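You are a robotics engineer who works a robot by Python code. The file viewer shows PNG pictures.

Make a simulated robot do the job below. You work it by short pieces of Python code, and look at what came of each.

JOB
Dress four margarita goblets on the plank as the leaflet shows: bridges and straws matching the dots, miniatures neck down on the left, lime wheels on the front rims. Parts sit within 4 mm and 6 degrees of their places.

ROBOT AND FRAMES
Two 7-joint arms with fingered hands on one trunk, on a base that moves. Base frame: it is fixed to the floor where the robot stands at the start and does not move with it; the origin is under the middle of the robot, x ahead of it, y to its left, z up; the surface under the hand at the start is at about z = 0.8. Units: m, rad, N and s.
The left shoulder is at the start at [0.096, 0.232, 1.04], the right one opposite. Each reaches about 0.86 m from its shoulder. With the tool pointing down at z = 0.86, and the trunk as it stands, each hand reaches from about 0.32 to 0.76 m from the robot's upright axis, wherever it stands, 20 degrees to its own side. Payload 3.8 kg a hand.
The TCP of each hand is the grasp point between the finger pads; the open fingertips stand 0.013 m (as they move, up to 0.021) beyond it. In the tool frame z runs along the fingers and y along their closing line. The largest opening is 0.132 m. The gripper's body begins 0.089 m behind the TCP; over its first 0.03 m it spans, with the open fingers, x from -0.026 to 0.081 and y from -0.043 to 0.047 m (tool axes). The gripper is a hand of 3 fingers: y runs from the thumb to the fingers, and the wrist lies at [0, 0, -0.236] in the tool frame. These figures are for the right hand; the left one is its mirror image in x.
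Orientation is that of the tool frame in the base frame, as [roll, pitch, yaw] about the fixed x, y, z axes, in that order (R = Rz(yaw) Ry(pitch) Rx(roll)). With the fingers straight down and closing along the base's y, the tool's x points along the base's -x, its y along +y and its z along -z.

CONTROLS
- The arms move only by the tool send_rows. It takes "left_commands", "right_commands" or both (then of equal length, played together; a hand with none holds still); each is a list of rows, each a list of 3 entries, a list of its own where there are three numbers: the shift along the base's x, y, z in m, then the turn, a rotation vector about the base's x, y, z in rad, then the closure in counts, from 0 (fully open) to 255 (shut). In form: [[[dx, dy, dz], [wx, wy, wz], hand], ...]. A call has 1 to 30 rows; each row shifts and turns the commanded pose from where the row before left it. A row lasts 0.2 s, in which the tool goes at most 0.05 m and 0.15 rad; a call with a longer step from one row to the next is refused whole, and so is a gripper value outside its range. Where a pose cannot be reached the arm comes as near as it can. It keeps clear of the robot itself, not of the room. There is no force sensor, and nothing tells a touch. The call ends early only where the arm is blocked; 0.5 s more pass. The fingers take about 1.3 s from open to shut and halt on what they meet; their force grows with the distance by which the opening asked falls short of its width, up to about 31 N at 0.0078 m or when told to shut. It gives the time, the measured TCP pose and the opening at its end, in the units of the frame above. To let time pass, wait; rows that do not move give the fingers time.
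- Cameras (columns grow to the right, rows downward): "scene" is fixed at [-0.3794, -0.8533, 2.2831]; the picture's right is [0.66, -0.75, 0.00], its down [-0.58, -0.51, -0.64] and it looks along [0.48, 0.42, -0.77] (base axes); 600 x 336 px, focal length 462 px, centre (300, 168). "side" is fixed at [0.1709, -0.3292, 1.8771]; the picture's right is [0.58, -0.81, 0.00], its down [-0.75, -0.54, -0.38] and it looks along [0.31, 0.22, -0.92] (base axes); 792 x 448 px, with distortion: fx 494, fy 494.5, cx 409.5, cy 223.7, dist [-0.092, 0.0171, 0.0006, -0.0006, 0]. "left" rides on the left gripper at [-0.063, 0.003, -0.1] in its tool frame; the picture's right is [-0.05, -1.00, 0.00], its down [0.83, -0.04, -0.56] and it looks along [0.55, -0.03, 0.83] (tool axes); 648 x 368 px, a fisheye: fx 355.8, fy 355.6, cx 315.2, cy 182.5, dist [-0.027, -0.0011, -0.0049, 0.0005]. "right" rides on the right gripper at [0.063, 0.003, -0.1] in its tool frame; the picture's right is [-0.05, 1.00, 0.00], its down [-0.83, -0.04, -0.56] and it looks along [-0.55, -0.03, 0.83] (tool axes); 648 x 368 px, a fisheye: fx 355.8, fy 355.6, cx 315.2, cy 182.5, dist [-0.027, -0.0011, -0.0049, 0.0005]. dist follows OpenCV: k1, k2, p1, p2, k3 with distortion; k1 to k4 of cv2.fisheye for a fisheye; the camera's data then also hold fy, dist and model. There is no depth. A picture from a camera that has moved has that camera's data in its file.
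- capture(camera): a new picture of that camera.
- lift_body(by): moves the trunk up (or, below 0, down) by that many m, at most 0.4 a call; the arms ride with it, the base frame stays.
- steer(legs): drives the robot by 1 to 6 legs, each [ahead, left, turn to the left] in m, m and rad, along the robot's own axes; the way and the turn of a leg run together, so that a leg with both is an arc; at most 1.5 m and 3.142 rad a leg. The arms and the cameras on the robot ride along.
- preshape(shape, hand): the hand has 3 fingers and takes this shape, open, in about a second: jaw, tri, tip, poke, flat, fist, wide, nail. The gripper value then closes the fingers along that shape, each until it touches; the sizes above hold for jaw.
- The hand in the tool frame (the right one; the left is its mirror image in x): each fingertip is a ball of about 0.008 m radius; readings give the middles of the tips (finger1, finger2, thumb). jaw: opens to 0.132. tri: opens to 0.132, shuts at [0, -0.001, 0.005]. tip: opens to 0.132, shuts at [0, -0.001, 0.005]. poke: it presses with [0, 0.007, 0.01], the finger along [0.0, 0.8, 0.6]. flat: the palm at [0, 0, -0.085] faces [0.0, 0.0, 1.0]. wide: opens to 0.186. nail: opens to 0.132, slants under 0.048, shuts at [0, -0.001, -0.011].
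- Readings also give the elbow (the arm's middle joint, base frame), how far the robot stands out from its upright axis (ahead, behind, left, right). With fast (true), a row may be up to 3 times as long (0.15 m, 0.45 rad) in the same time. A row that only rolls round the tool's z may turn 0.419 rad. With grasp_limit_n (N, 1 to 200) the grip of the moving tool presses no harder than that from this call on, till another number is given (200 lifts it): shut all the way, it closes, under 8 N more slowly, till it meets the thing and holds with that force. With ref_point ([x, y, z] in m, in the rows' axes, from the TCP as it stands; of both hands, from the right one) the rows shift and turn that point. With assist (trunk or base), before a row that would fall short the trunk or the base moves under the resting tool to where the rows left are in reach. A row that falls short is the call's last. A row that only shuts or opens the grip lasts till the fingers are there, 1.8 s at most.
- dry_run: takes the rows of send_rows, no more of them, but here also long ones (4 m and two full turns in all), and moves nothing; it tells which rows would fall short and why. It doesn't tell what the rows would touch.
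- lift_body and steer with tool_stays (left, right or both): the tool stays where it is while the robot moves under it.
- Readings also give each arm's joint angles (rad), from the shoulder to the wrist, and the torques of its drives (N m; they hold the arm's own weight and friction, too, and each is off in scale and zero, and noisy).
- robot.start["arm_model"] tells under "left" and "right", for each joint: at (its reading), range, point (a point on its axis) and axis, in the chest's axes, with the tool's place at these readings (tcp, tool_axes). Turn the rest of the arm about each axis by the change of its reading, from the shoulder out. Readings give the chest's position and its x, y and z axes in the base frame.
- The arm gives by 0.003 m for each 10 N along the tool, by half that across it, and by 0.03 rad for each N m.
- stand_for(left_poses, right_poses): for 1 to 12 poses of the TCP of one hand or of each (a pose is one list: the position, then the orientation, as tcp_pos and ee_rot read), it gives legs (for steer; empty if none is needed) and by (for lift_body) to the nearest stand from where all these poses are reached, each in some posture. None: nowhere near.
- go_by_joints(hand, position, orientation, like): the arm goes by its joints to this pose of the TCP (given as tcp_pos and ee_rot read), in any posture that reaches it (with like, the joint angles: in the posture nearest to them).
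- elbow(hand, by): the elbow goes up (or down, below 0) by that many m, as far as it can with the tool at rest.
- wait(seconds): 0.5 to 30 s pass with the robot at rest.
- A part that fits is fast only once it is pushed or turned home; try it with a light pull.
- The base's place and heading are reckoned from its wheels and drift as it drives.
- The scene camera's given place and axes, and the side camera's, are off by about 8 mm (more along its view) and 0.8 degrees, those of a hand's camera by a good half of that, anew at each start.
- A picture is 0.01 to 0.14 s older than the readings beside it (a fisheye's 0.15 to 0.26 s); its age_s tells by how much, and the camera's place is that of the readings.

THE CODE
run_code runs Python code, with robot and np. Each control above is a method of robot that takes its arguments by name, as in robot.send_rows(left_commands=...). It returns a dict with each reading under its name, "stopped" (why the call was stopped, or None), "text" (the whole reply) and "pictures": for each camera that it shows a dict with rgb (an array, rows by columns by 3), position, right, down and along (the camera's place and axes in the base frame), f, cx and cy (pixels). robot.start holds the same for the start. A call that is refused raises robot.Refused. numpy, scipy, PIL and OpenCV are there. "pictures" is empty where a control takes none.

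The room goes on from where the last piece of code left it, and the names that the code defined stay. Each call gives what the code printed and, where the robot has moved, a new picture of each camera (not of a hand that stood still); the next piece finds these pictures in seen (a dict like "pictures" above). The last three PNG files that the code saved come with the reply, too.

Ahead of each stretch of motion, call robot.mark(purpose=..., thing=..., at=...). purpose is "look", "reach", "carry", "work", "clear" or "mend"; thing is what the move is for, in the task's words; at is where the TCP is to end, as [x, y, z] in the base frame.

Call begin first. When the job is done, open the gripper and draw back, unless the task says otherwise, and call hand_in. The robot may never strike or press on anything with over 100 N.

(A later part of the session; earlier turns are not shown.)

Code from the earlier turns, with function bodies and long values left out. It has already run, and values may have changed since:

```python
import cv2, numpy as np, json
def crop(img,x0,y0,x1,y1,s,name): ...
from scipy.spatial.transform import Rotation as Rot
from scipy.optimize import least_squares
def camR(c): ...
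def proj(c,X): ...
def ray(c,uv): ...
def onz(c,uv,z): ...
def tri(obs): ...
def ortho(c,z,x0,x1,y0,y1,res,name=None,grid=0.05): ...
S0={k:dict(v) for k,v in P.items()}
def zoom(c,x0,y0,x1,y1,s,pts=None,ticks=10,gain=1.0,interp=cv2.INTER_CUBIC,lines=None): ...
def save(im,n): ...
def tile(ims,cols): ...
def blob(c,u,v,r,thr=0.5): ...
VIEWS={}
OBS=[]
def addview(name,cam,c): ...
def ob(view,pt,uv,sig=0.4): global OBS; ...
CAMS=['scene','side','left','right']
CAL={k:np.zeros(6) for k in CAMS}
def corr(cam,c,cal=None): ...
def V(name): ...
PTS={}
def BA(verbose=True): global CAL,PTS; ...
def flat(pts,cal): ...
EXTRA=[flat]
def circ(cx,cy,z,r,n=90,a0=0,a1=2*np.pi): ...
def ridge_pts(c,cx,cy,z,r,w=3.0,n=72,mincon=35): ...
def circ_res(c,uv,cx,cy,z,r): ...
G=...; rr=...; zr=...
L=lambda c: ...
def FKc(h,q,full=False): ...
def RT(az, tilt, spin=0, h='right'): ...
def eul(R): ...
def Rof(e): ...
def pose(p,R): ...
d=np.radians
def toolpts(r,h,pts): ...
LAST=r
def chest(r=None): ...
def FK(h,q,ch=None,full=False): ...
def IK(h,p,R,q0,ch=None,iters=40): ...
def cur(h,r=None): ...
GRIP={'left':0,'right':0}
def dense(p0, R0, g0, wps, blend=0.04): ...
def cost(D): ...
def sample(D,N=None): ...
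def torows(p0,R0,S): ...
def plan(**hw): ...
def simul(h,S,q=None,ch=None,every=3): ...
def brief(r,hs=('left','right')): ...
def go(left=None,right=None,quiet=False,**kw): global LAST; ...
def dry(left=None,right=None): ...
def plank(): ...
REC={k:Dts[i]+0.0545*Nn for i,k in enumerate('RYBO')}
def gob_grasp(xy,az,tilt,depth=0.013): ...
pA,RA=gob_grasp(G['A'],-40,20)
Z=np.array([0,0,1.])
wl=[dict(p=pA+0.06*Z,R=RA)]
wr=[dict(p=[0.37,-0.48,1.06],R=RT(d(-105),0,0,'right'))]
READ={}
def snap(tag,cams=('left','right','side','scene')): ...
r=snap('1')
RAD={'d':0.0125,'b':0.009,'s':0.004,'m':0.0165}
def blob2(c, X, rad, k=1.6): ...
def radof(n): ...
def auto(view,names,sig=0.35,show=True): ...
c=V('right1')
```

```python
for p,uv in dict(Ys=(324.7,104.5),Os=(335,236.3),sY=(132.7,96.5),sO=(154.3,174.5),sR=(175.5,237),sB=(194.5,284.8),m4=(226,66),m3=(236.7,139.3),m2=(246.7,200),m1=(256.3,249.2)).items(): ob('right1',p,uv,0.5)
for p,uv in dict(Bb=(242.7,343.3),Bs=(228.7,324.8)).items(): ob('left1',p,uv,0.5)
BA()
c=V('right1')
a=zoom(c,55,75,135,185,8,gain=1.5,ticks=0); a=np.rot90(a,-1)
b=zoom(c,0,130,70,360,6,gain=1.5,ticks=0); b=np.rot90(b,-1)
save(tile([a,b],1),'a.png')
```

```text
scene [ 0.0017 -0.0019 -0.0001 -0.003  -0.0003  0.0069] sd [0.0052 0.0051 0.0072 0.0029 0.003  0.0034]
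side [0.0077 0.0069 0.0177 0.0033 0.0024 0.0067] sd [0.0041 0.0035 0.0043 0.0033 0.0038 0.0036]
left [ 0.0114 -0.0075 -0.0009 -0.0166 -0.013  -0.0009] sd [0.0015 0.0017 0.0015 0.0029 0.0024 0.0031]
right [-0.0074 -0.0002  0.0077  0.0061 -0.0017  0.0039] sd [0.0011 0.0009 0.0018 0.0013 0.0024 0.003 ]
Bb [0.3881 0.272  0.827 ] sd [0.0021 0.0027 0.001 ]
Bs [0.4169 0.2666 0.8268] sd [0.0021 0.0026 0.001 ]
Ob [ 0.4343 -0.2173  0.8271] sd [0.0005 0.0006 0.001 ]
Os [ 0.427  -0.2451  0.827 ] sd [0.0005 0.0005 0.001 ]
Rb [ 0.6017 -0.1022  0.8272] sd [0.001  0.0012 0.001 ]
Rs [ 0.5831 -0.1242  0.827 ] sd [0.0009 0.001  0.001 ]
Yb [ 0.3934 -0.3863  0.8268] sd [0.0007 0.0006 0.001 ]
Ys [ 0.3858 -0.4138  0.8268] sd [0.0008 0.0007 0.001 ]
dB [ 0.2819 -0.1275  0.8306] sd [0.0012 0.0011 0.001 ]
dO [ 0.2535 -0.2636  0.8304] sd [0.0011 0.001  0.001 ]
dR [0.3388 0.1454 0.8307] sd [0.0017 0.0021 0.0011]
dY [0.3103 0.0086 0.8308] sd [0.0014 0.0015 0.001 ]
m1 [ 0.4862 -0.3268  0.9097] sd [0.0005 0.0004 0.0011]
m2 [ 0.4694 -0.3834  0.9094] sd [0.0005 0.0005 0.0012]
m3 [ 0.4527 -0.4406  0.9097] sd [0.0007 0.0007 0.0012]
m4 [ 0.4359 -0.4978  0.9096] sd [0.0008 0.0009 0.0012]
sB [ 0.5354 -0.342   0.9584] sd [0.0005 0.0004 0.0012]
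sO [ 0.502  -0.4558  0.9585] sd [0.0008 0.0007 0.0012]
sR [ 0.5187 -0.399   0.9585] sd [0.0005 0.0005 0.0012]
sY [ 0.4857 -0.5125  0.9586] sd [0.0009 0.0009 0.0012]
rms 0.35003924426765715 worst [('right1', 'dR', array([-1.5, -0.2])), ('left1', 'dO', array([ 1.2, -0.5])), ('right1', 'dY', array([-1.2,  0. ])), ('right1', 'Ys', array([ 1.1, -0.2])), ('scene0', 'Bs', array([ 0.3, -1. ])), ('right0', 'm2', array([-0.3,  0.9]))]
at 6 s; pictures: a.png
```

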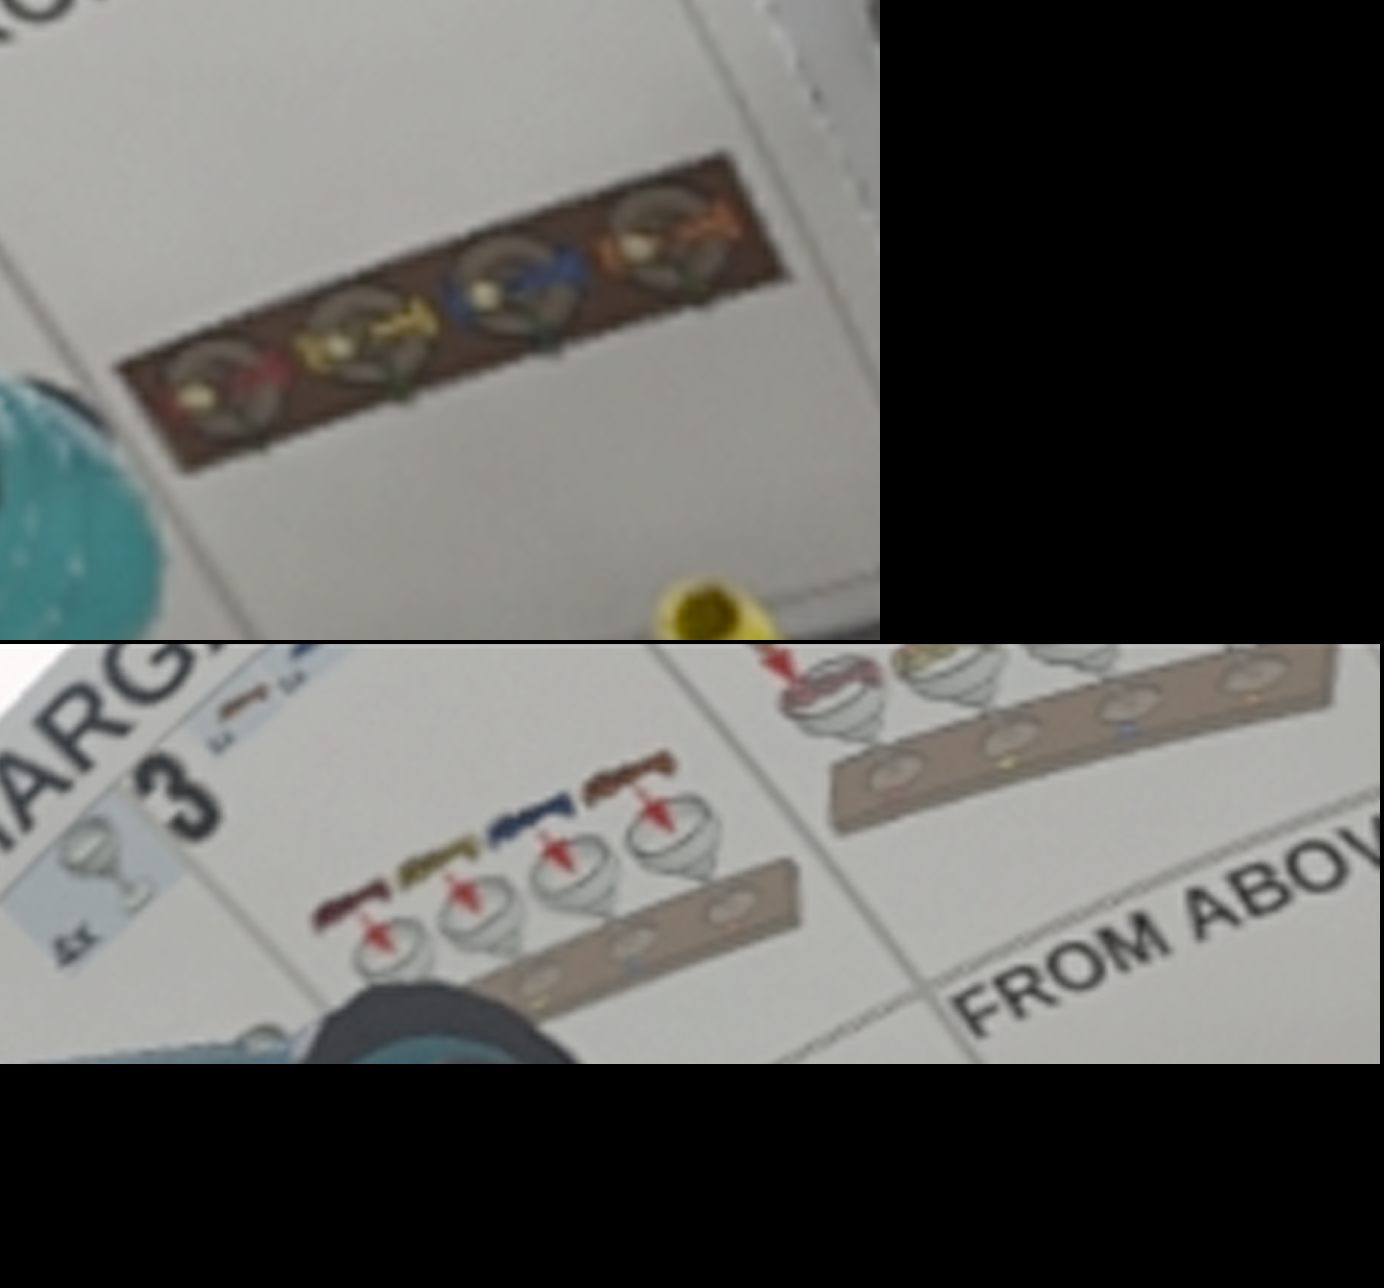

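```python
for k in ['left','right']:
    r=robot.capture(camera=k); c=r['pictures'][k]; o=VIEWS[k+'1'][1]
    print(r['text'],c['position'],o['position'],c['along'],o['along'],c['age_s'],o['age_s'])
    print(cv2.phaseCorrelate(c['rgb'].mean(2),o['rgb'].mean(2)), np.abs(c['rgb'].astype(float)-o['rgb']).mean())
    p,R=cur(k); print('mount',R.T@(c['position']-p),R.T@c['along'])
    p,R=cur(k,robot.start); print('mount0',R.T@(S0[k]['position']-p),R.T@S0[k]['along'])
VOFF={}
def V(name,cal=None,voff=None):
    cam,c=VIEWS[name]; c=corr(cam,c,cal); x=(voff or VOFF).get(name)
    return c if x is None else corr('v',c,{'v':x})
from scipy.sparse import lil_matrix
def BA(verbose=True,sp=0.0007,sr=0.002,pts=True):
    global CAL,PTS,VOFF
    names=sorted({o[1] for o in OBS})
    names=[n for n in names if sum(o[1]==n for o in OBS)>=2 or n in PTS]
    for n in names:
        if n not in PTS: PTS[n]=tri([(V(o[0]),o[2]) for o in OBS if o[1]==n])[0]
    obs=[o for o in OBS if o[1] in names]; byv={}
    for o in obs: byv.setdefault(o[0],[]).append(o)
    hv=[v for v in byv if VIEWS[v][0] in('left','right')]; nv=6*len(hv)
    idx={n:i for i,n in enumerate(names)}
    pri={'scene':[.006,.006,.012,.01,.01,.01],'side':[.006,.006,.012,.01,.01,.01],'left':[.003,.003,.005,.006,.006,.006],'right':[.003,.003,.005,.006,.006,.006]}
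    pre={v:([idx[o[1]] for o in l],np.array([o[2] for o in l]),np.array([o[3] for o in l])[:,None]) for v,l in byv.items()}
    def unpack(x): return {k:x[6*i:6*i+6] for i,k in enumerate(CAMS)},{v:x[24+6*i:30+6*i] for i,v in enumerate(hv)},x[24+nv:].reshape(-1,3)
    def res(x):
        cal,vo,X=unpack(x); r=[]
        for v,(ii,uv,sg) in pre.items():
            e=((proj(V(v,cal,vo),X[ii])-uv)/sg).ravel(); r.append(e/(1+(e/2.5)**2)**0.25)
        for k in CAMS: r.append(cal[k]/np.array(pri[k]))
        for v in hv: r.append(vo[v]/np.array([sp]*3+[sr]*3))
        P_={n:X[idx[n]] for n in names}
        for f in EXTRA: r.append(np.ravel(f(P_,cal)))
        return np.concatenate(r)
    x0=np.concatenate([CAL[k] for k in CAMS]+[VOFF.get(v,np.zeros(6)) for v in hv]+[PTS[n] for n in names])
    s=least_squares(res,x0,x_scale=0.001,max_nfev=12,ftol=1e-5)
    CAL,vo,X=unpack(s.x); VOFF.update(vo)
    for n in names: PTS[n]=X[idx[n]]
    sd=np.sqrt(np.diag(np.linalg.pinv(s.jac.T@s.jac)))
    for i,k in enumerate(CAMS): print(k,CAL[k],'sd',sd[6*i:6*i+6])
    if verbose:
        for v in hv: print('  ',v,VOFF[v])
    if pts:
        for n in names: print(n,PTS[n],'sd',sd[24+nv+3*idx[n]:27+nv+3*idx[n]])
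    e=[(o[0],o[1],np.round(proj(V(o[0]),PTS[o[1]])-o[2],1)) for o in obs]
    print('cost',s.cost,'n',len(obs),'rms',np.sqrt(np.mean([x[2]**2 for x in e])),'worst',sorted(e,key=lambda t:-np.abs(t[2]).max())[:5])
for sp,sr in [(0.0003,0.001),(0.001,0.003),(0.002,0.005)]:
    BA(sp=sp,sr=sr,pts=False); print(PTS['dR'],PTS['dO'])
```

```text
taken [0.5551 0.0581 1.1418] [0.5551 0.0581 1.1418] [-0.1968  0.1247 -0.9725] [-0.1968  0.1247 -0.9725] 0.219 0.219
((-0.0005934516288448322, 0.48925871689931455), 0.9689841350104484) 15.75624832259796
mount [-0.0628  0.0045 -0.1015] [ 0.5562 -0.0298  0.8305]
mount0 [-0.0615  0.0033 -0.1007] [ 0.5564 -0.0296  0.8304]
taken [ 0.347  -0.5398  1.1602] [ 0.347  -0.5398  1.1602] [ 0.1764  0.5349 -0.8262] [ 0.1764  0.5349 -0.8262] 0.195 0.195
((-0.006180742546177953, 0.5039641863227757), 0.9912371814328126) 1.9998001095902667
mount [ 0.0626  0.0048 -0.0996] [-0.5542 -0.03    0.8318]
mount0 [ 0.0617  0.0026 -0.1009] [-0.5545 -0.0296  0.8317]
scene [ 0.0015 -0.0031 -0.019  -0.0019 -0.0012  0.0062] sd [0.0051 0.005  0.0072 0.0028 0.0029 0.0032]
side [0.0031 0.003  0.0042 0.0025 0.0047 0.0058] sd [0.0037 0.0033 0.0042 0.0031 0.0035 0.0032]
left [ 0.0051 -0.0029 -0.0043 -0.0134 -0.0074 -0.001 ] sd [0.0015 0.0015 0.0019 0.0028 0.0024 0.0029]
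right [-0.0059  0.0018  0.0012  0.0071 -0.0029  0.0039] sd [0.0011 0.0015 0.002  0.0016 0.0022 0.0027]
   right0 [ 0.      0.      0.     -0.0004  0.0015 -0.0018]
   left0 [-0.0002 -0.0001 -0.      0.0005 -0.0015  0.0019]
   left1 [ 0.0002  0.      0.     -0.0009  0.0012 -0.0019]
   right1 [-0.0001 -0.     -0.      0.0006 -0.0015  0.0019]
cost 56.62298554025193 n 91 rms 0.2472930370104386 worst [('scene0', 'Bs', array([ 0.3, -0.9])), ('right1', 'Ys', array([ 0.8, -0.1])), ('side0', 'Yb', array([ 0.7, -0.3])), ('side0', 'm3', array([-0.7,  0.2])), ('right1', 'dR', array([-0.7, -0.2]))]
[0.3374 0.1506 0.8328] [ 0.2513 -0.2624  0.8325]
scene [ 0.0007 -0.0034 -0.0189 -0.0022 -0.0012  0.0045] sd [0.0051 0.005  0.008  0.0029 0.0029 0.0033]
side [0.     0.0018 0.0046 0.0013 0.0069 0.0038] sd [0.0038 0.0035 0.0046 0.0035 0.0036 0.0033]
left [ 0.0025 -0.0013 -0.0014 -0.0093 -0.0019 -0.0024] sd [0.0019 0.0018 0.0026 0.0038 0.0031 0.0033]
right [-0.005   0.0018  0.0016  0.0073 -0.0032  0.0024] sd [0.0014 0.002  0.0024 0.0026 0.0029 0.0032]
   right0 [-0.0004 -0.0005  0.0004 -0.0008  0.0023 -0.0027]
   left0 [-0.0002 -0.0005 -0.0002  0.0013 -0.0023  0.0043]
   left1 [ 0.0004  0.0004  0.0001 -0.0036  0.0019 -0.0049]
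   right1 [-0.0002  0.0007 -0.0003  0.0026 -0.0031  0.0033]
cost 33.53034082848264 n 91 rms 0.19100658753958327 worst [('scene0', 'Bs', array([ 0.3, -0.8])), ('side0', 'm3', array([-0.7,  0.2])), ('side0', 'Yb', array([ 0.6, -0.2])), ('side0', 'm2', array([-0.5,  0.2])), ('scene0', 'Rs', array([0. , 0.5]))]
[0.3368 0.1509 0.8316] [ 0.2513 -0.262   0.8313]
scene [ 0.0002 -0.0033 -0.0164 -0.0023 -0.0012  0.0037] sd [0.0051 0.005  0.0085 0.003  0.003  0.0036]
side [-0.0014  0.0022  0.0061  0.0015  0.0076  0.0027] sd [0.0039 0.0037 0.0048 0.0037 0.0038 0.0036]
left [ 0.0019 -0.0009 -0.0002 -0.0076 -0.0006 -0.0026] sd [0.0022 0.0022 0.003  0.0044 0.0037 0.0039]
right [-0.0038  0.0014  0.002   0.0058 -0.0029  0.0015] sd [0.0018 0.0023 0.0028 0.0034 0.0036 0.0038]
   right0 [-0.001  -0.0012  0.0005 -0.001   0.0023 -0.0025]
   left0 [ 0.     -0.0011 -0.0002 -0.0002 -0.0026  0.0043]
   left1 [ 0.0008  0.0007  0.0002 -0.0051  0.0022 -0.0061]
   right1 [-0.0006  0.0018 -0.0001  0.0051 -0.0043  0.0036]
cost 27.491158471137908 n 91 rms 0.18412251057678664 worst [('scene0', 'Bs', array([ 0.3, -0.8])), ('side0', 'm3', array([-0.7,  0.2])), ('side0', 'Yb', array([ 0.6, -0.2])), ('side0', 'm2', array([-0.6,  0.2])), ('scene0', 'Rs', array([0. , 0.5]))]
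[0.3364 0.1508 0.8313] [ 0.2513 -0.2616  0.8311]
at 6 s; pictures: none, as the robot has not moved
```

```python
MOUNT={}
for k in ['left','right']:
    p,R=cur(k,robot.start); MOUNT[k]=(R.T@(S0[k]['position']-p),R.T@camR(S0[k]))
def tcp_from(view):
    k,c=VIEWS[view]; R=camR(c)@MOUNT[k][1].T; return c['position']-R@MOUNT[k][0],R
for k,w in [('left',wl),('right',wr)]:
    p,R=tcp_from(k+'1'); print(k,p,'cmd',w[-1]['p'],'read',cur(k)[0],np.degrees(Rot.from_matrix(R@w[-1]['R'].T).as_rotvec()))
BA(sp=0.001,sr=0.003)
def fit_rims(views,keys,z0,r0,GG,fixz=False):
    GG={k:np.array(GG[k][:2]) for k in keys}; z,r_=z0,r0
    for it in range(3):
        data=[]
        for v,k in views:
            c=V(v); pxm=c['f']/np.linalg.norm(c['position']-[*GG[k],z])
            data.append((c,k,ridge_pts(c,*GG[k],z,r_,w=max(3,pxm*(0.008 if it==0 else 0.005)),mincon=30)))
        def f(x): return np.concatenate([circ_res(c,uv,*x[2*keys.index(k):2*keys.index(k)+2],x[-2],x[-1]) for c,k,uv in data if len(uv)]+[[(x[-2]-z0)*(1e5 if fixz else 0)]])
        s=least_squares(f,np.r_[np.concatenate([GG[k] for k in keys]),z,r_],loss='cauchy',f_scale=0.4,x_scale=0.001)
        GG={k:s.x[2*i:2*i+2] for i,k in enumerate(keys)}; z,r_=s.x[-2:]
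    print(GG,'z %.4f r %.4f'%(z,r_),[len(x[2]) for x in data],'med %.2f'%np.median(np.abs(s.fun)))
    return GG,z,r_
G1,z1,r1=fit_rims([(v,k) for v in ['side0','scene0','scene1'] for k in 'ABCD']+[('right0','B')],list('ABCD'),zr-0.003,rr,G)
fit_rims([('left1','A')],['A'],z1,r1,G1,fixz=True)
G2,z2,r2=fit_rims([(v,k) for v in ['side0','scene0','scene1','left1'] for k in 'ABCD']+[('right0','B')],list('ABCD'),z1,r1,G1)
c=V('left1')
save(zoom(c,0,0,648,368,2.4,ticks=50,lines=[proj(c,circ(*G2[k],z2,r2)) for k in G]+[proj(c,circ(*G2[k],0.810,0.034)) for k in G]),'b.png')
```

```text
left [0.5357 0.0698 1.026 ] cmd [0.5337 0.0714 1.0263] read [0.5342 0.0696 1.0248] [-0.3546 -0.3112  0.0395]
right [ 0.366  -0.48    1.0599] cmd [0.37, -0.48, 1.06] read [ 0.3683 -0.4797  1.0612] [ 0.5246 -0.1818 -0.1914]
scene [ 0.0007 -0.0034 -0.0189 -0.0022 -0.0012  0.0045] sd [0.0051 0.005  0.008  0.0029 0.0029 0.0033]
side [0.     0.0018 0.0046 0.0013 0.0069 0.0038] sd [0.0038 0.0035 0.0046 0.0035 0.0036 0.0033]
left [ 0.0025 -0.0013 -0.0014 -0.0093 -0.0019 -0.0024] sd [0.0019 0.0018 0.0026 0.0038 0.0031 0.0033]
right [-0.005   0.0018  0.0016  0.0073 -0.0032  0.0024] sd [0.0014 0.002  0.0024 0.0026 0.0029 0.0032]
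   right0 [-0.0004 -0.0005  0.0004 -0.0008  0.0023 -0.0027]
   left0 [-0.0002 -0.0005 -0.0002  0.0013 -0.0023  0.0043]
   left1 [ 0.0004  0.0004  0.0001 -0.0036  0.0019 -0.0049]
   right1 [-0.0002  0.0007 -0.0003  0.0026 -0.0031  0.0033]
Bb [0.3858 0.2775 0.8282] sd [0.0022 0.0032 0.0032]
Bs [0.4145 0.2722 0.8281] sd [0.0022 0.0032 0.0032]
Ob [ 0.4343 -0.2151  0.8282] sd [0.0013 0.0012 0.0031]
Os [ 0.4269 -0.2433  0.8282] sd [0.0013 0.0012 0.0031]
Rb [ 0.6039 -0.0987  0.8282] sd [0.0017 0.0016 0.0032]
Rs [ 0.5844 -0.1205  0.8282] sd [0.0017 0.0015 0.0032]
Yb [ 0.3929 -0.3863  0.8281] sd [0.0014 0.0014 0.0031]
Ys [ 0.3853 -0.4143  0.8282] sd [0.0014 0.0015 0.0032]
dB [ 0.2799 -0.1244  0.8314] sd [0.0017 0.0015 0.0032]
dO [ 0.2513 -0.262   0.8313] sd [0.0017 0.0014 0.0032]
dR [0.3368 0.1509 0.8316] sd [0.002  0.0025 0.0032]
dY [0.3083 0.0133 0.8315] sd [0.0018 0.0019 0.0032]
m1 [ 0.4873 -0.3255  0.9117] sd [0.0013 0.0013 0.003 ]
m2 [ 0.4702 -0.3829  0.9114] sd [0.0013 0.0014 0.003 ]
m3 [ 0.4528 -0.4409  0.9116] sd [0.0014 0.0016 0.003 ]
m4 [ 0.4357 -0.4991  0.9115] sd [0.0014 0.0017 0.003 ]
sB [ 0.5373 -0.3406  0.9609] sd [0.0013 0.0014 0.0029]
sO [ 0.5033 -0.4562  0.961 ] sd [0.0014 0.0016 0.0029]
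sR [ 0.5205 -0.3983  0.961 ] sd [0.0013 0.0015 0.0029]
sY [ 0.4866 -0.514   0.961 ] sd [0.0014 0.0018 0.0029]
cost 33.5303389394372 n 91 rms 0.19100658753958327 worst [('scene0', 'Bs', array([ 0.3, -0.8])), ('side0', 'm3', array([-0.7,  0.2])), ('side0', 'Yb', array([ 0.6, -0.2])), ('side0', 'm2', array([-0.5,  0.2])), ('scene0', 'Rs', array([0. , 0.5]))]
{'A': array([0.5386, 0.0692]), 'B': array([0.6725, 0.0558]), 'C': array([0.7154, 0.1775]), 'D': array([0.574 , 0.2212])} z 0.9674 r 0.0535 [66, 59, 69, 54, 28, 57, 60, 46, 47, 58, 50, 37, 36] med 0.16
{'A': array([0.5376, 0.0696])} z 0.9674 r 0.0536 [72] med 0.21
{'A': array([0.5377, 0.0696]), 'B': array([0.6722, 0.0559]), 'C': array([0.7151, 0.1779]), 'D': array([0.5736, 0.2213])} z 0.9675 r 0.0536 [66, 60, 70, 53, 31, 57, 60, 46, 49, 57, 49, 38, 72, 11, 21, 24, 36] med 0.18
at 6 s; pictures: b.png
```

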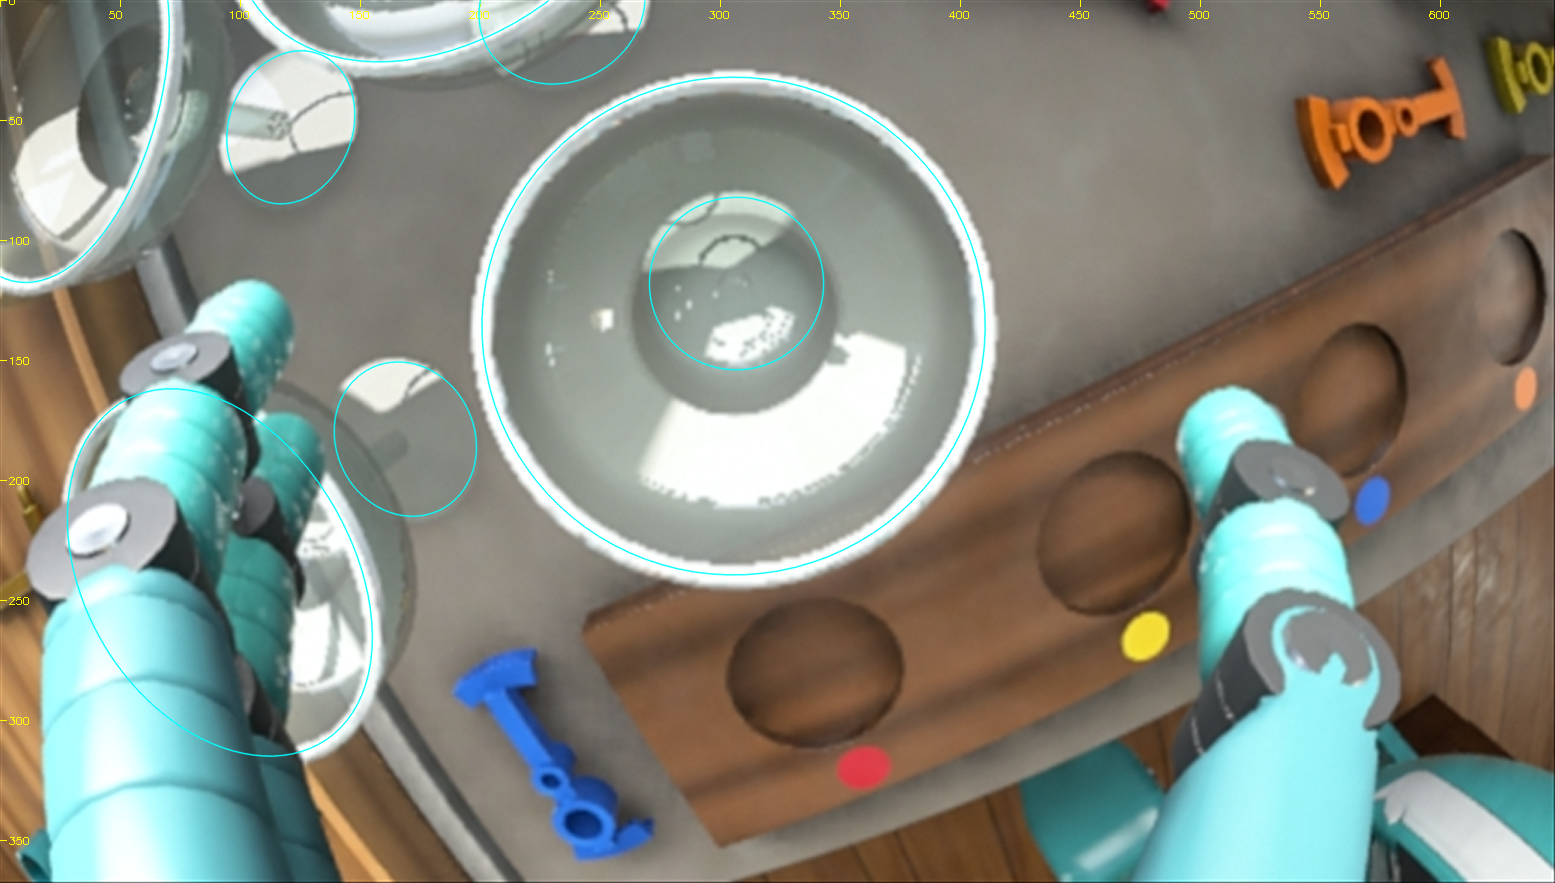

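```python
G=G2; zr=0.9675; rr=0.0536
def grip(h,g,n=None,rows=1):
    global LAST
    kw={} if n is None else dict(grasp_limit_n=n)
    r=robot.send_rows(**{h+'_commands':[[[0,0,0],[0,0,0],int(g)]]*rows},**kw); LAST=r; GRIP[h]=int(g); brief(r,[h]); return r
pA,RA=gob_grasp(G['A'],-40,20,depth=0.013)
go(left=[dict(p=pA,R=RA,v=0.025)])
grip('left',255,14)
snap('2',('left','side'));
```

```text
left rows 4 err mm [-0.8  2.4  2.8] deg [ 0.06  0.1  -0.09]
t 6.7 stopped None chest [-0.0119, 0.0003, 1.1785] base [-0.0019, 0.0017, -0.0]
left [0.5359, 0.0735, 0.962] [3.142, 0.347, 2.442] open 0.1316 tips [[-0.0122, 0.0735, 0.0053], [0.0111, 0.0743, 0.0045], [-0.0007, -0.0755, 0.0041]] 
   q [1.567, 0.883, -1.288, 1.689, -1.7, 1.201, -1.107] tq [15.35, 4.82, 5.93, 0.72, -0.13, -0.26, -0.12] elb [0.3204, 0.3833, 1.2016]
t 8.4 stopped None chest [-0.0119, 0.0002, 1.1785] base [-0.0019, 0.0017, -0.0]
left [0.536, 0.0737, 0.9621] [3.142, 0.347, 2.442] open 0.1038 tips [[-0.0119, 0.0582, 0.0062], [0.0113, 0.057, 0.0052], [-0.0007, -0.066, 0.0052]] 
   q [1.567, 0.883, -1.288, 1.689, -1.702, 1.201, -1.107] tq [15.5, 4.48, 5.93, 0.9, 0.04, -0.25, -0.14] elb [0.3204, 0.3833, 1.2016]
at 8 s; pictures: scene, left, side
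```

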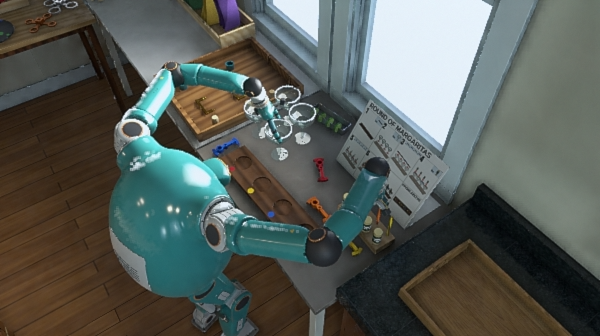

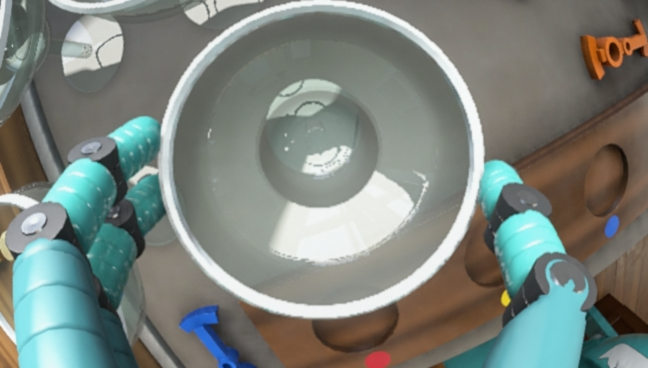

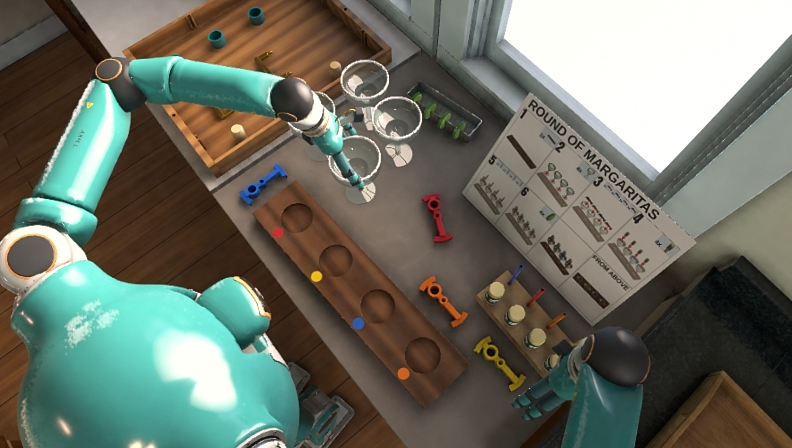

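```python
CMD={'left':(pA+np.array([-0.0005,0.0018,0.0015]),Rot.from_rotvec(d([0.36,0.29,0.06])).as_matrix()@RA),'right':(np.array(wr[-1]['p'],float),wr[-1]['R'])}
def plan(**hw):
    SS={h:sample(dense(*CMD[h],GRIP[h],w)) for h,w in hw.items() if w}
    N=max(len(s) for s in SS.values())
    for h in SS:
        if len(SS[h])<N: SS[h]=sample(dense(*CMD[h],GRIP[h],hw[h]),N)
    return SS,{h+'_commands':torows(*CMD[h],s) for h,s in SS.items()}
def go(left=None,right=None,quiet=False,**kw):
    global LAST
    SS,cm=plan(left=left,right=right); N=len(next(iter(cm.values())))
    for a in range(0,N,30):
        r=robot.send_rows(**{k:v[a:a+30] for k,v in cm.items()},**kw); LAST=r
        if r['stopped']: print('STOPPED',r['stopped'],r['text'][:600]); break
    for h in SS:
        GRIP[h]=int(round(SS[h][-1][2])); p,R=cur(h)
        CMD[h]=(p,R) if r['stopped'] else SS[h][-1][:2]
        print(h,'rows',N,'err mm',np.round(1000*(p-SS[h][-1][0]),1),'deg',np.round(np.degrees(Rot.from_matrix(R@SS[h][-1][1].T).as_rotvec()),2))
    if not quiet: brief(r,list(SS))
    return r
print('cam tcp',tcp_from('left2')[0],'read',cur('left')[0],'cmd',CMD['left'][0])
auto('left2',['dB','Ob'])
g,z,_=fit_rims([('left2','A')],['A'],zr,rr,G,fixz=True)
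gs,_,_=fit_rims([('side2','A')],['A'],zr,rr,G,fixz=True)
c=corr(*VIEWS['left2']); p,R=tcp_from('left2'); print('in tool',R.T@(np.r_[g['A'],z]-p))
c=V('left2')
save(zoom(c,0,0,648,368,2.4,ticks=50,lines=[proj(c,circ(*g['A'],zr,rr)),proj(c,circ(*g['A'],0.808,0.035))]),'b.png')
```

```text
cam tcp [0.5357 0.0738 0.9619] read [0.536  0.0737 0.9621] cmd [0.5362 0.0729 0.9607]
left2 dB [611.7 226.1] pred [610.2 223.8] r 0.0122 
left2 Ob [613.7  51.1] pred [612.7  48.5] r 0.0091 
{'A': array([0.5336, 0.0698])} z 0.9675 r 0.0539 [64] med 0.30
{'A': array([0.5374, 0.0679])} z 0.9675 r 0.0536 [53] med 0.13
in tool [-0.0028 -0.0044 -0.005 ]
at 8 s; pictures: b.png
```

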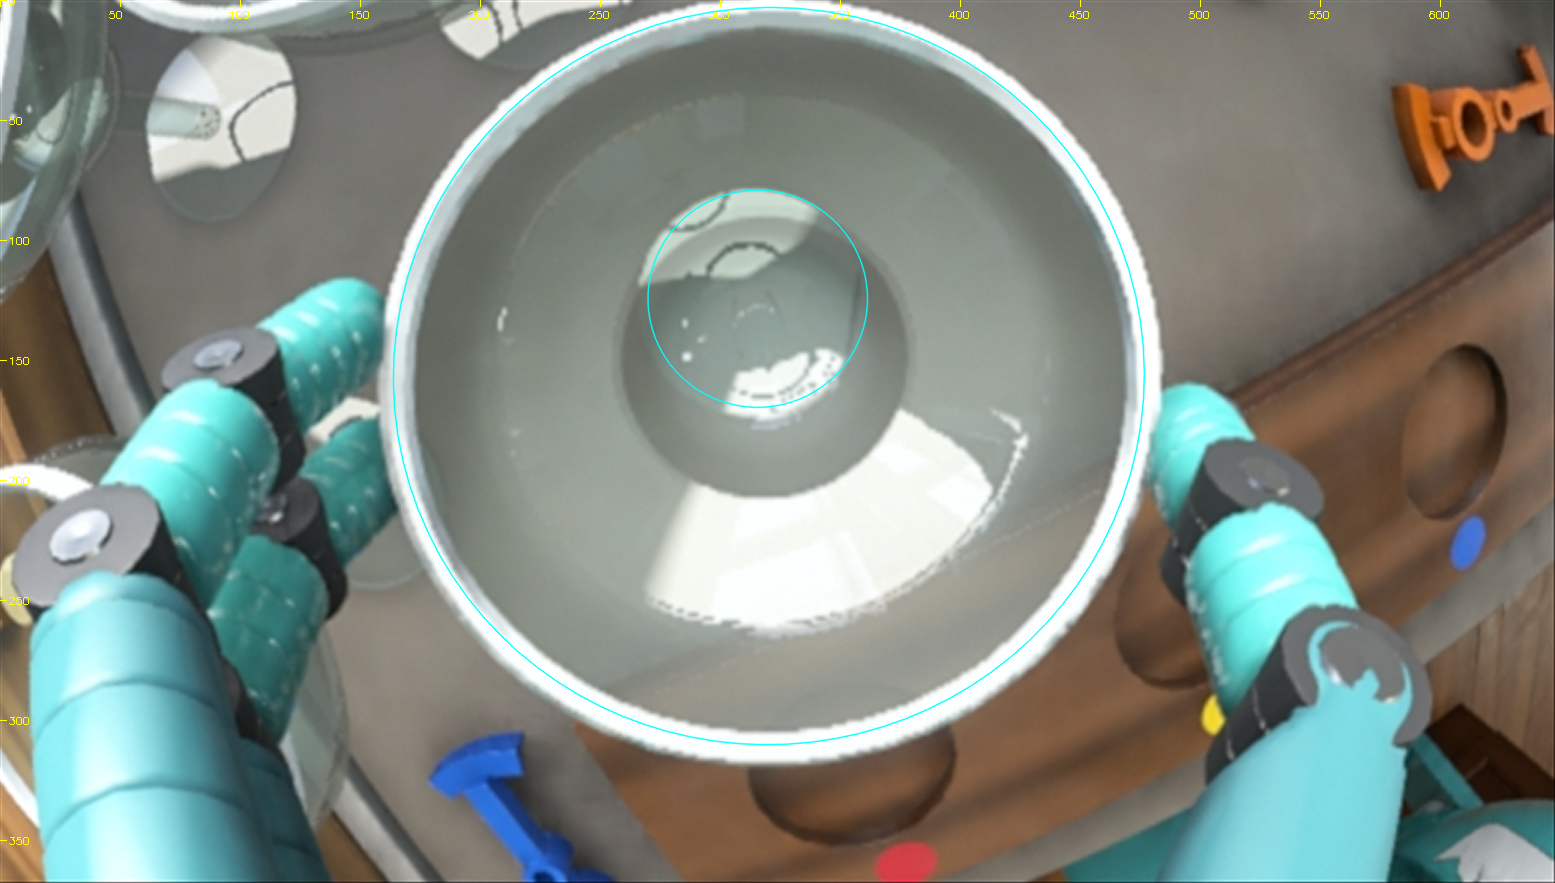

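```python
BA(sp=0.001,sr=0.003,verbose=False,pts=False)
Dts,U,Nn=plank(); REC={k:Dts[i]+0.0545*Nn for i,k in enumerate('RYBO')}; zp=Dts[:,2].mean(); print(REC,zp)
c=V('right1'); 
e=REC['O']-0.075*U
def seg(a,b,n=20): return np.linspace(a,b,n)
L=[proj(c,seg(e+0.068*Nn-h*Z,e-0.068*Nn-h*Z)) for h in (0,0.02,0.025,0.03)]+[proj(c,circ(*REC[k],0.037)) for k in 'OB']
a=zoom(c,365,110,500,300,5,gain=1.4); b=zoom(c,365,110,500,300,5,lines=L,gain=1.4)
save(tile([a,b],2),'a.png')
c=V('left2')
L=[proj(c,circ(*REC[k][:2],zp-h,0.037)) for k in 'B' for h in (0,0.005)]
a=zoom(c,575,130,645,230,7,gain=1.4); b=zoom(c,575,130,645,230,7,lines=L,gain=1.4)
save(tile([a,b],2),'b.png')
```

```text
scene [ 0.0009 -0.0033 -0.0188 -0.0024 -0.0015  0.0045] sd [0.0051 0.005  0.0078 0.0029 0.0029 0.0033]
side [0.0001 0.0019 0.005  0.0011 0.0063 0.0036] sd [0.0038 0.0035 0.0045 0.0035 0.0036 0.0033]
left [ 0.0022 -0.0015 -0.0008 -0.0084 -0.0027 -0.0027] sd [0.0018 0.0018 0.0026 0.0037 0.003  0.0032]
right [-0.0048  0.0015  0.002   0.0076 -0.0027  0.0024] sd [0.0014 0.002  0.0024 0.0026 0.0029 0.0032]
cost 35.87457273840715 n 93 rms 0.19302348177392575 worst [('scene0', 'Bs', array([ 0.3, -0.8])), ('side0', 'm3', array([-0.7,  0.2])), ('side0', 'Yb', array([ 0.6, -0.2])), ('scene0', 'Rs', array([0. , 0.6])), ('side0', 'm2', array([-0.5,  0.2]))]
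{'R': array([0.3896, 0.1402, 0.8312]), 'Y': array([0.3612, 0.0025, 0.8311]), 'B': array([ 0.3329, -0.1352,  0.8311]), 'O': array([ 0.3043, -0.2728,  0.8309])} 0.8310653373601745
at 8 s; pictures: a.png, b.png
```

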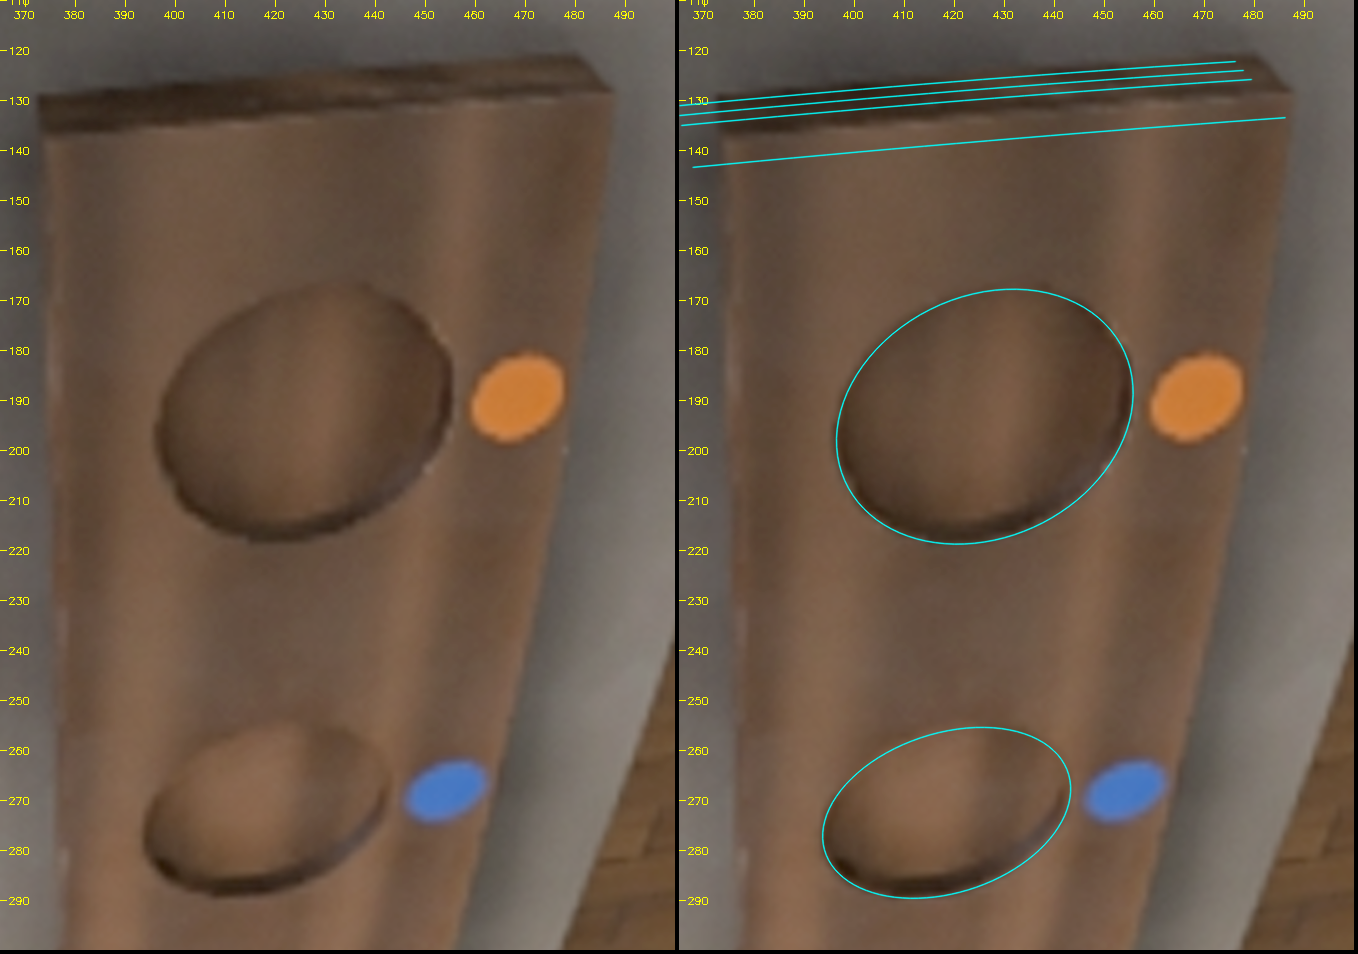

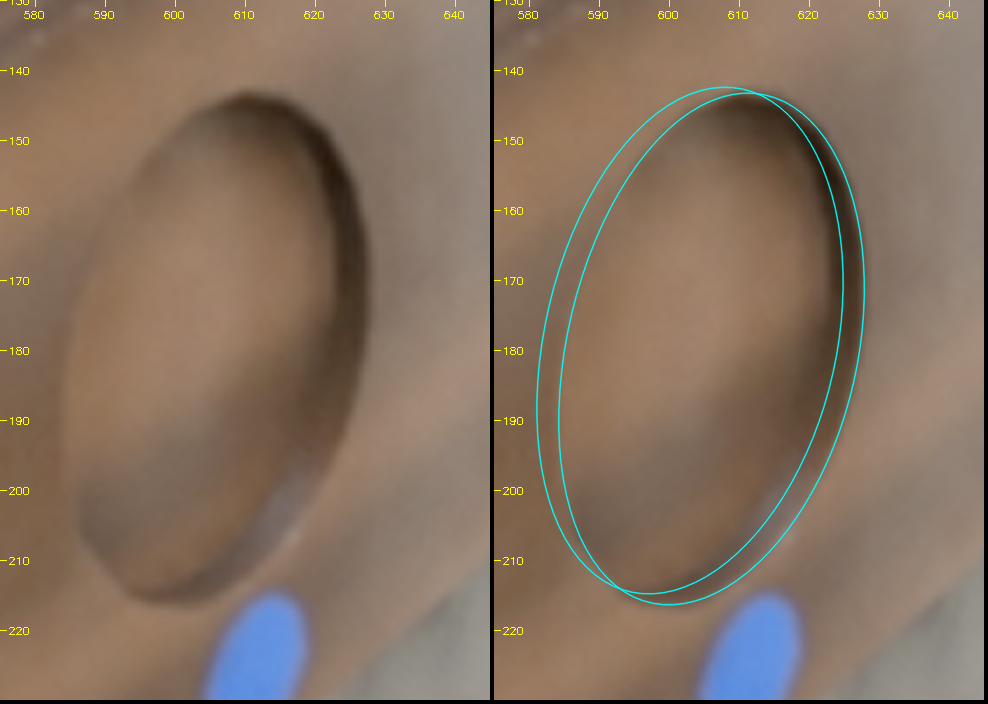

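```python
ZT=0.811
def held(h,X): p,R=cur(h); return R.T@(np.asarray(X)-p)
foot_t=held('left',[*G['A'],ZT]); print(foot_t)
Rg=cur('left')[1]
def Rz(a): return Rot.from_rotvec([0,0,a]).as_matrix()
RP=Rz(d(-30))@CMD['left'][1]
pP=REC['O']+0.008*Z-RP@foot_t
p0=CMD['left'][0]
wl=[dict(p=p0+0.06*Z,v=0.03,b=0.025),dict(p=[pP[0],pP[1],p0[2]+0.06],R=RP,v=0.04,b=0.025),dict(p=pP,v=0.02)]
SS,_=plan(left=wl); simul('left',SS['left'])
robot.mark(purpose='carry',thing='first goblet',at=[float(x) for x in pP-0.016*Z])
go(left=wl); snap('3');
```

```text
[ 0.0477 -0.002   0.1434]
left 0 err 0.000 [0.536 0.073 0.976] q [ 1.59  0.88 -1.28  1.68 -1.67  1.23 -1.11] elb [0.32 0.38 1.21] wr [0.48 0.12 1.2 ]
left 3 err 0.000 [0.5   0.02  1.021] q [ 1.69  0.82 -1.24  1.74 -1.62  1.3  -1.05] elb [0.33 0.35 1.23] wr [0.44 0.07 1.24]
left 6 err 0.000 [ 0.438 -0.073  1.021] q [ 1.76  0.62 -1.25  1.78 -1.65  1.31 -0.93] elb [0.35 0.29 1.23] wr [ 0.39 -0.01  1.24]
left 9 err 0.000 [ 0.375 -0.166  1.021] q [ 1.84  0.37 -1.26  1.7  -1.66  1.31 -0.89] elb [0.35 0.2  1.24] wr [ 0.34 -0.1   1.24]
left 12 err 0.000 [ 0.313 -0.257  1.019] q [ 1.93  0.1  -1.25  1.52 -1.65  1.29 -0.93] elb [0.33 0.11 1.24] wr [ 0.28 -0.18  1.24]
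left 14 err 0.000 [ 0.305 -0.269  0.99 ] q [ 1.9   0.05 -1.29  1.49 -1.69  1.25 -0.93] elb [0.32 0.1  1.22] wr [ 0.28 -0.2   1.21]
left rows 15 err mm [-2.3  0.3 -0.9] deg [-0.41  0.15 -0.12]
t 11.9 stopped None chest [-0.0115, 0.0001, 1.1782] base [-0.0019, 0.0017, -0.0]
left [0.3026, -0.269, 0.9891] [-3.138, 0.347, 1.92] open 0.1009 tips [[-0.0117, 0.0572, 0.006], [0.0123, 0.0563, 0.0062], [-0.0005, -0.0632, 0.0039]] 
   q [1.899, 0.052, -1.295, 1.506, -1.691, 1.243, -0.918] tq [13.23, 6.1, 6.66, 0.78, -0.31, -0.42, -0.11] elb [0.3265, 0.1018, 1.2207]
at 12 s; pictures: scene, left, side
```

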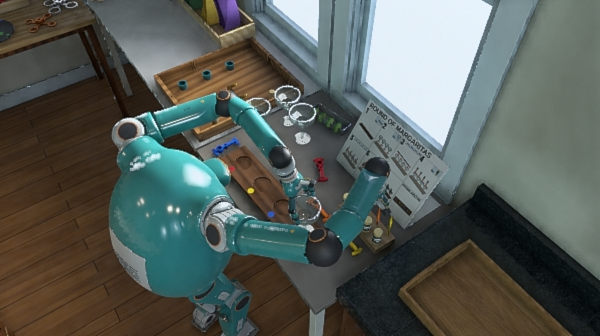

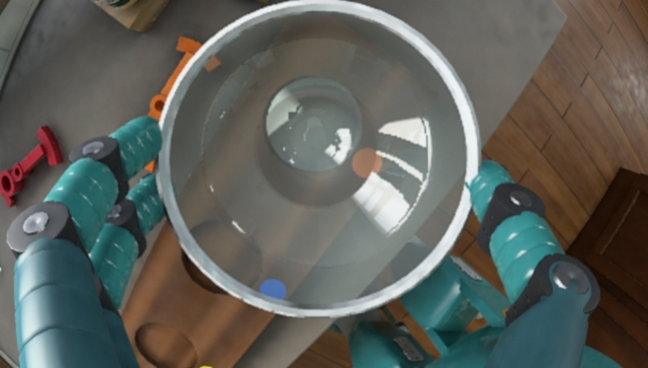

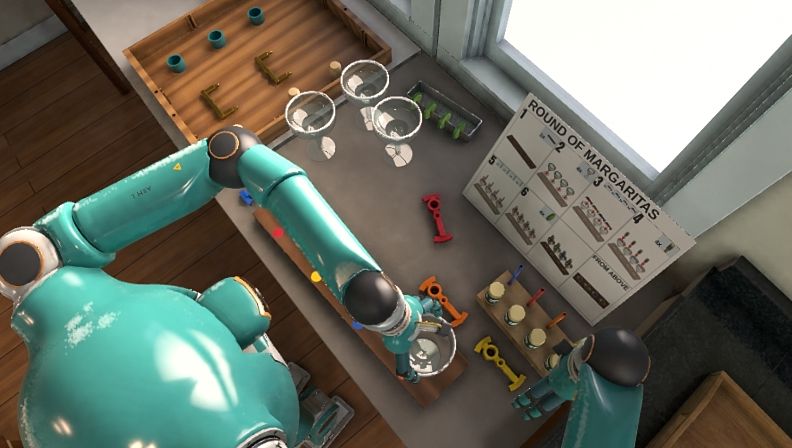

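```python
def pose_fix(view,names,sig=0.35):
    # refine only this view's pose offset against fixed points
    l=[o for o in OBS if o[0]==view and o[1] in PTS]
    X=np.array([PTS[o[1]] for o in l]); uv=np.array([o[2] for o in l]); sg=np.array([o[3] for o in l])[:,None]
    def f(x): return np.r_[((proj(V(view,None,{view:x}),X)-uv)/sg).ravel(),x/np.array([.001]*3+[.003]*3)]
    s=least_squares(f,np.zeros(6),x_scale=0.001,loss='soft_l1',f_scale=2); VOFF[view]=s.x; print(view,'off',s.x,'res',np.round(s.fun[:-6]*np.repeat(sg,2),1))
auto('left3',['dO','dB','Rb']); pose_fix('left3',None)
auto('right3',['dO','dB','dY','Yb','Ob']); pose_fix('right3',None)
p,R=cur('left'); ft=p+R@foot_t; print('foot pred',ft,REC['O'])
c=V('left3'); a=zoom(c,245,55,395,215,6); b=zoom(c,245,55,395,215,6,lines=[proj(c,circ(*REC['O'],0.037)),proj(c,circ(*ft,0.035))])
c=V('right3'); a2=zoom(c,385,150,490,250,8,gain=1.4); b2=zoom(c,385,150,490,250,8,gain=1.4,lines=[proj(c,circ(*REC['O'],0.037)),proj(c,circ(*ft,0.035))])
save(tile([a,b,a2,b2],2),'a.png')
save(zoom(c,0,0,648,368,2,ticks=50),'b.png')
```

```text
left3 dO [365.9 162.2] pred [365.8 160.7] r 0.0114 
left3 dB [272.7 290.7] pred [270.7 288.8] r 0.0122 
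left3 Rb none
left3 off [-0.0002 -0.0008 -0.0006  0.0023 -0.0014  0.0062] res [ 0.4  0.  -0.5 -0.1]
right3 dO [467.7 192. ] pred [467.9 190.2] r 0.0122 
right3 dB [453.5 268.6] pred [453.4 268.6] r 0.0103 
right3 dY [439.4 322.3] pred [440.6 321.3] r 0.0121 
right3 Yb [326.6 132.4] pred [326.1 130.8] r 0.0096 
right3 Ob [334.5 254.1] pred [335.3 252.8] r 0.0094 
right3 off [-0.0006 -0.0012 -0.0003  0.0007  0.0017 -0.0023] res [-0.1 -0.3 -0.6  1.2  0.6  0.  -0.3 -0.2  0.5 -0.2]
foot pred [ 0.3016 -0.2736  0.838 ] [ 0.3043 -0.2728  0.8309]
at 12 s; pictures: a.png, b.png
```

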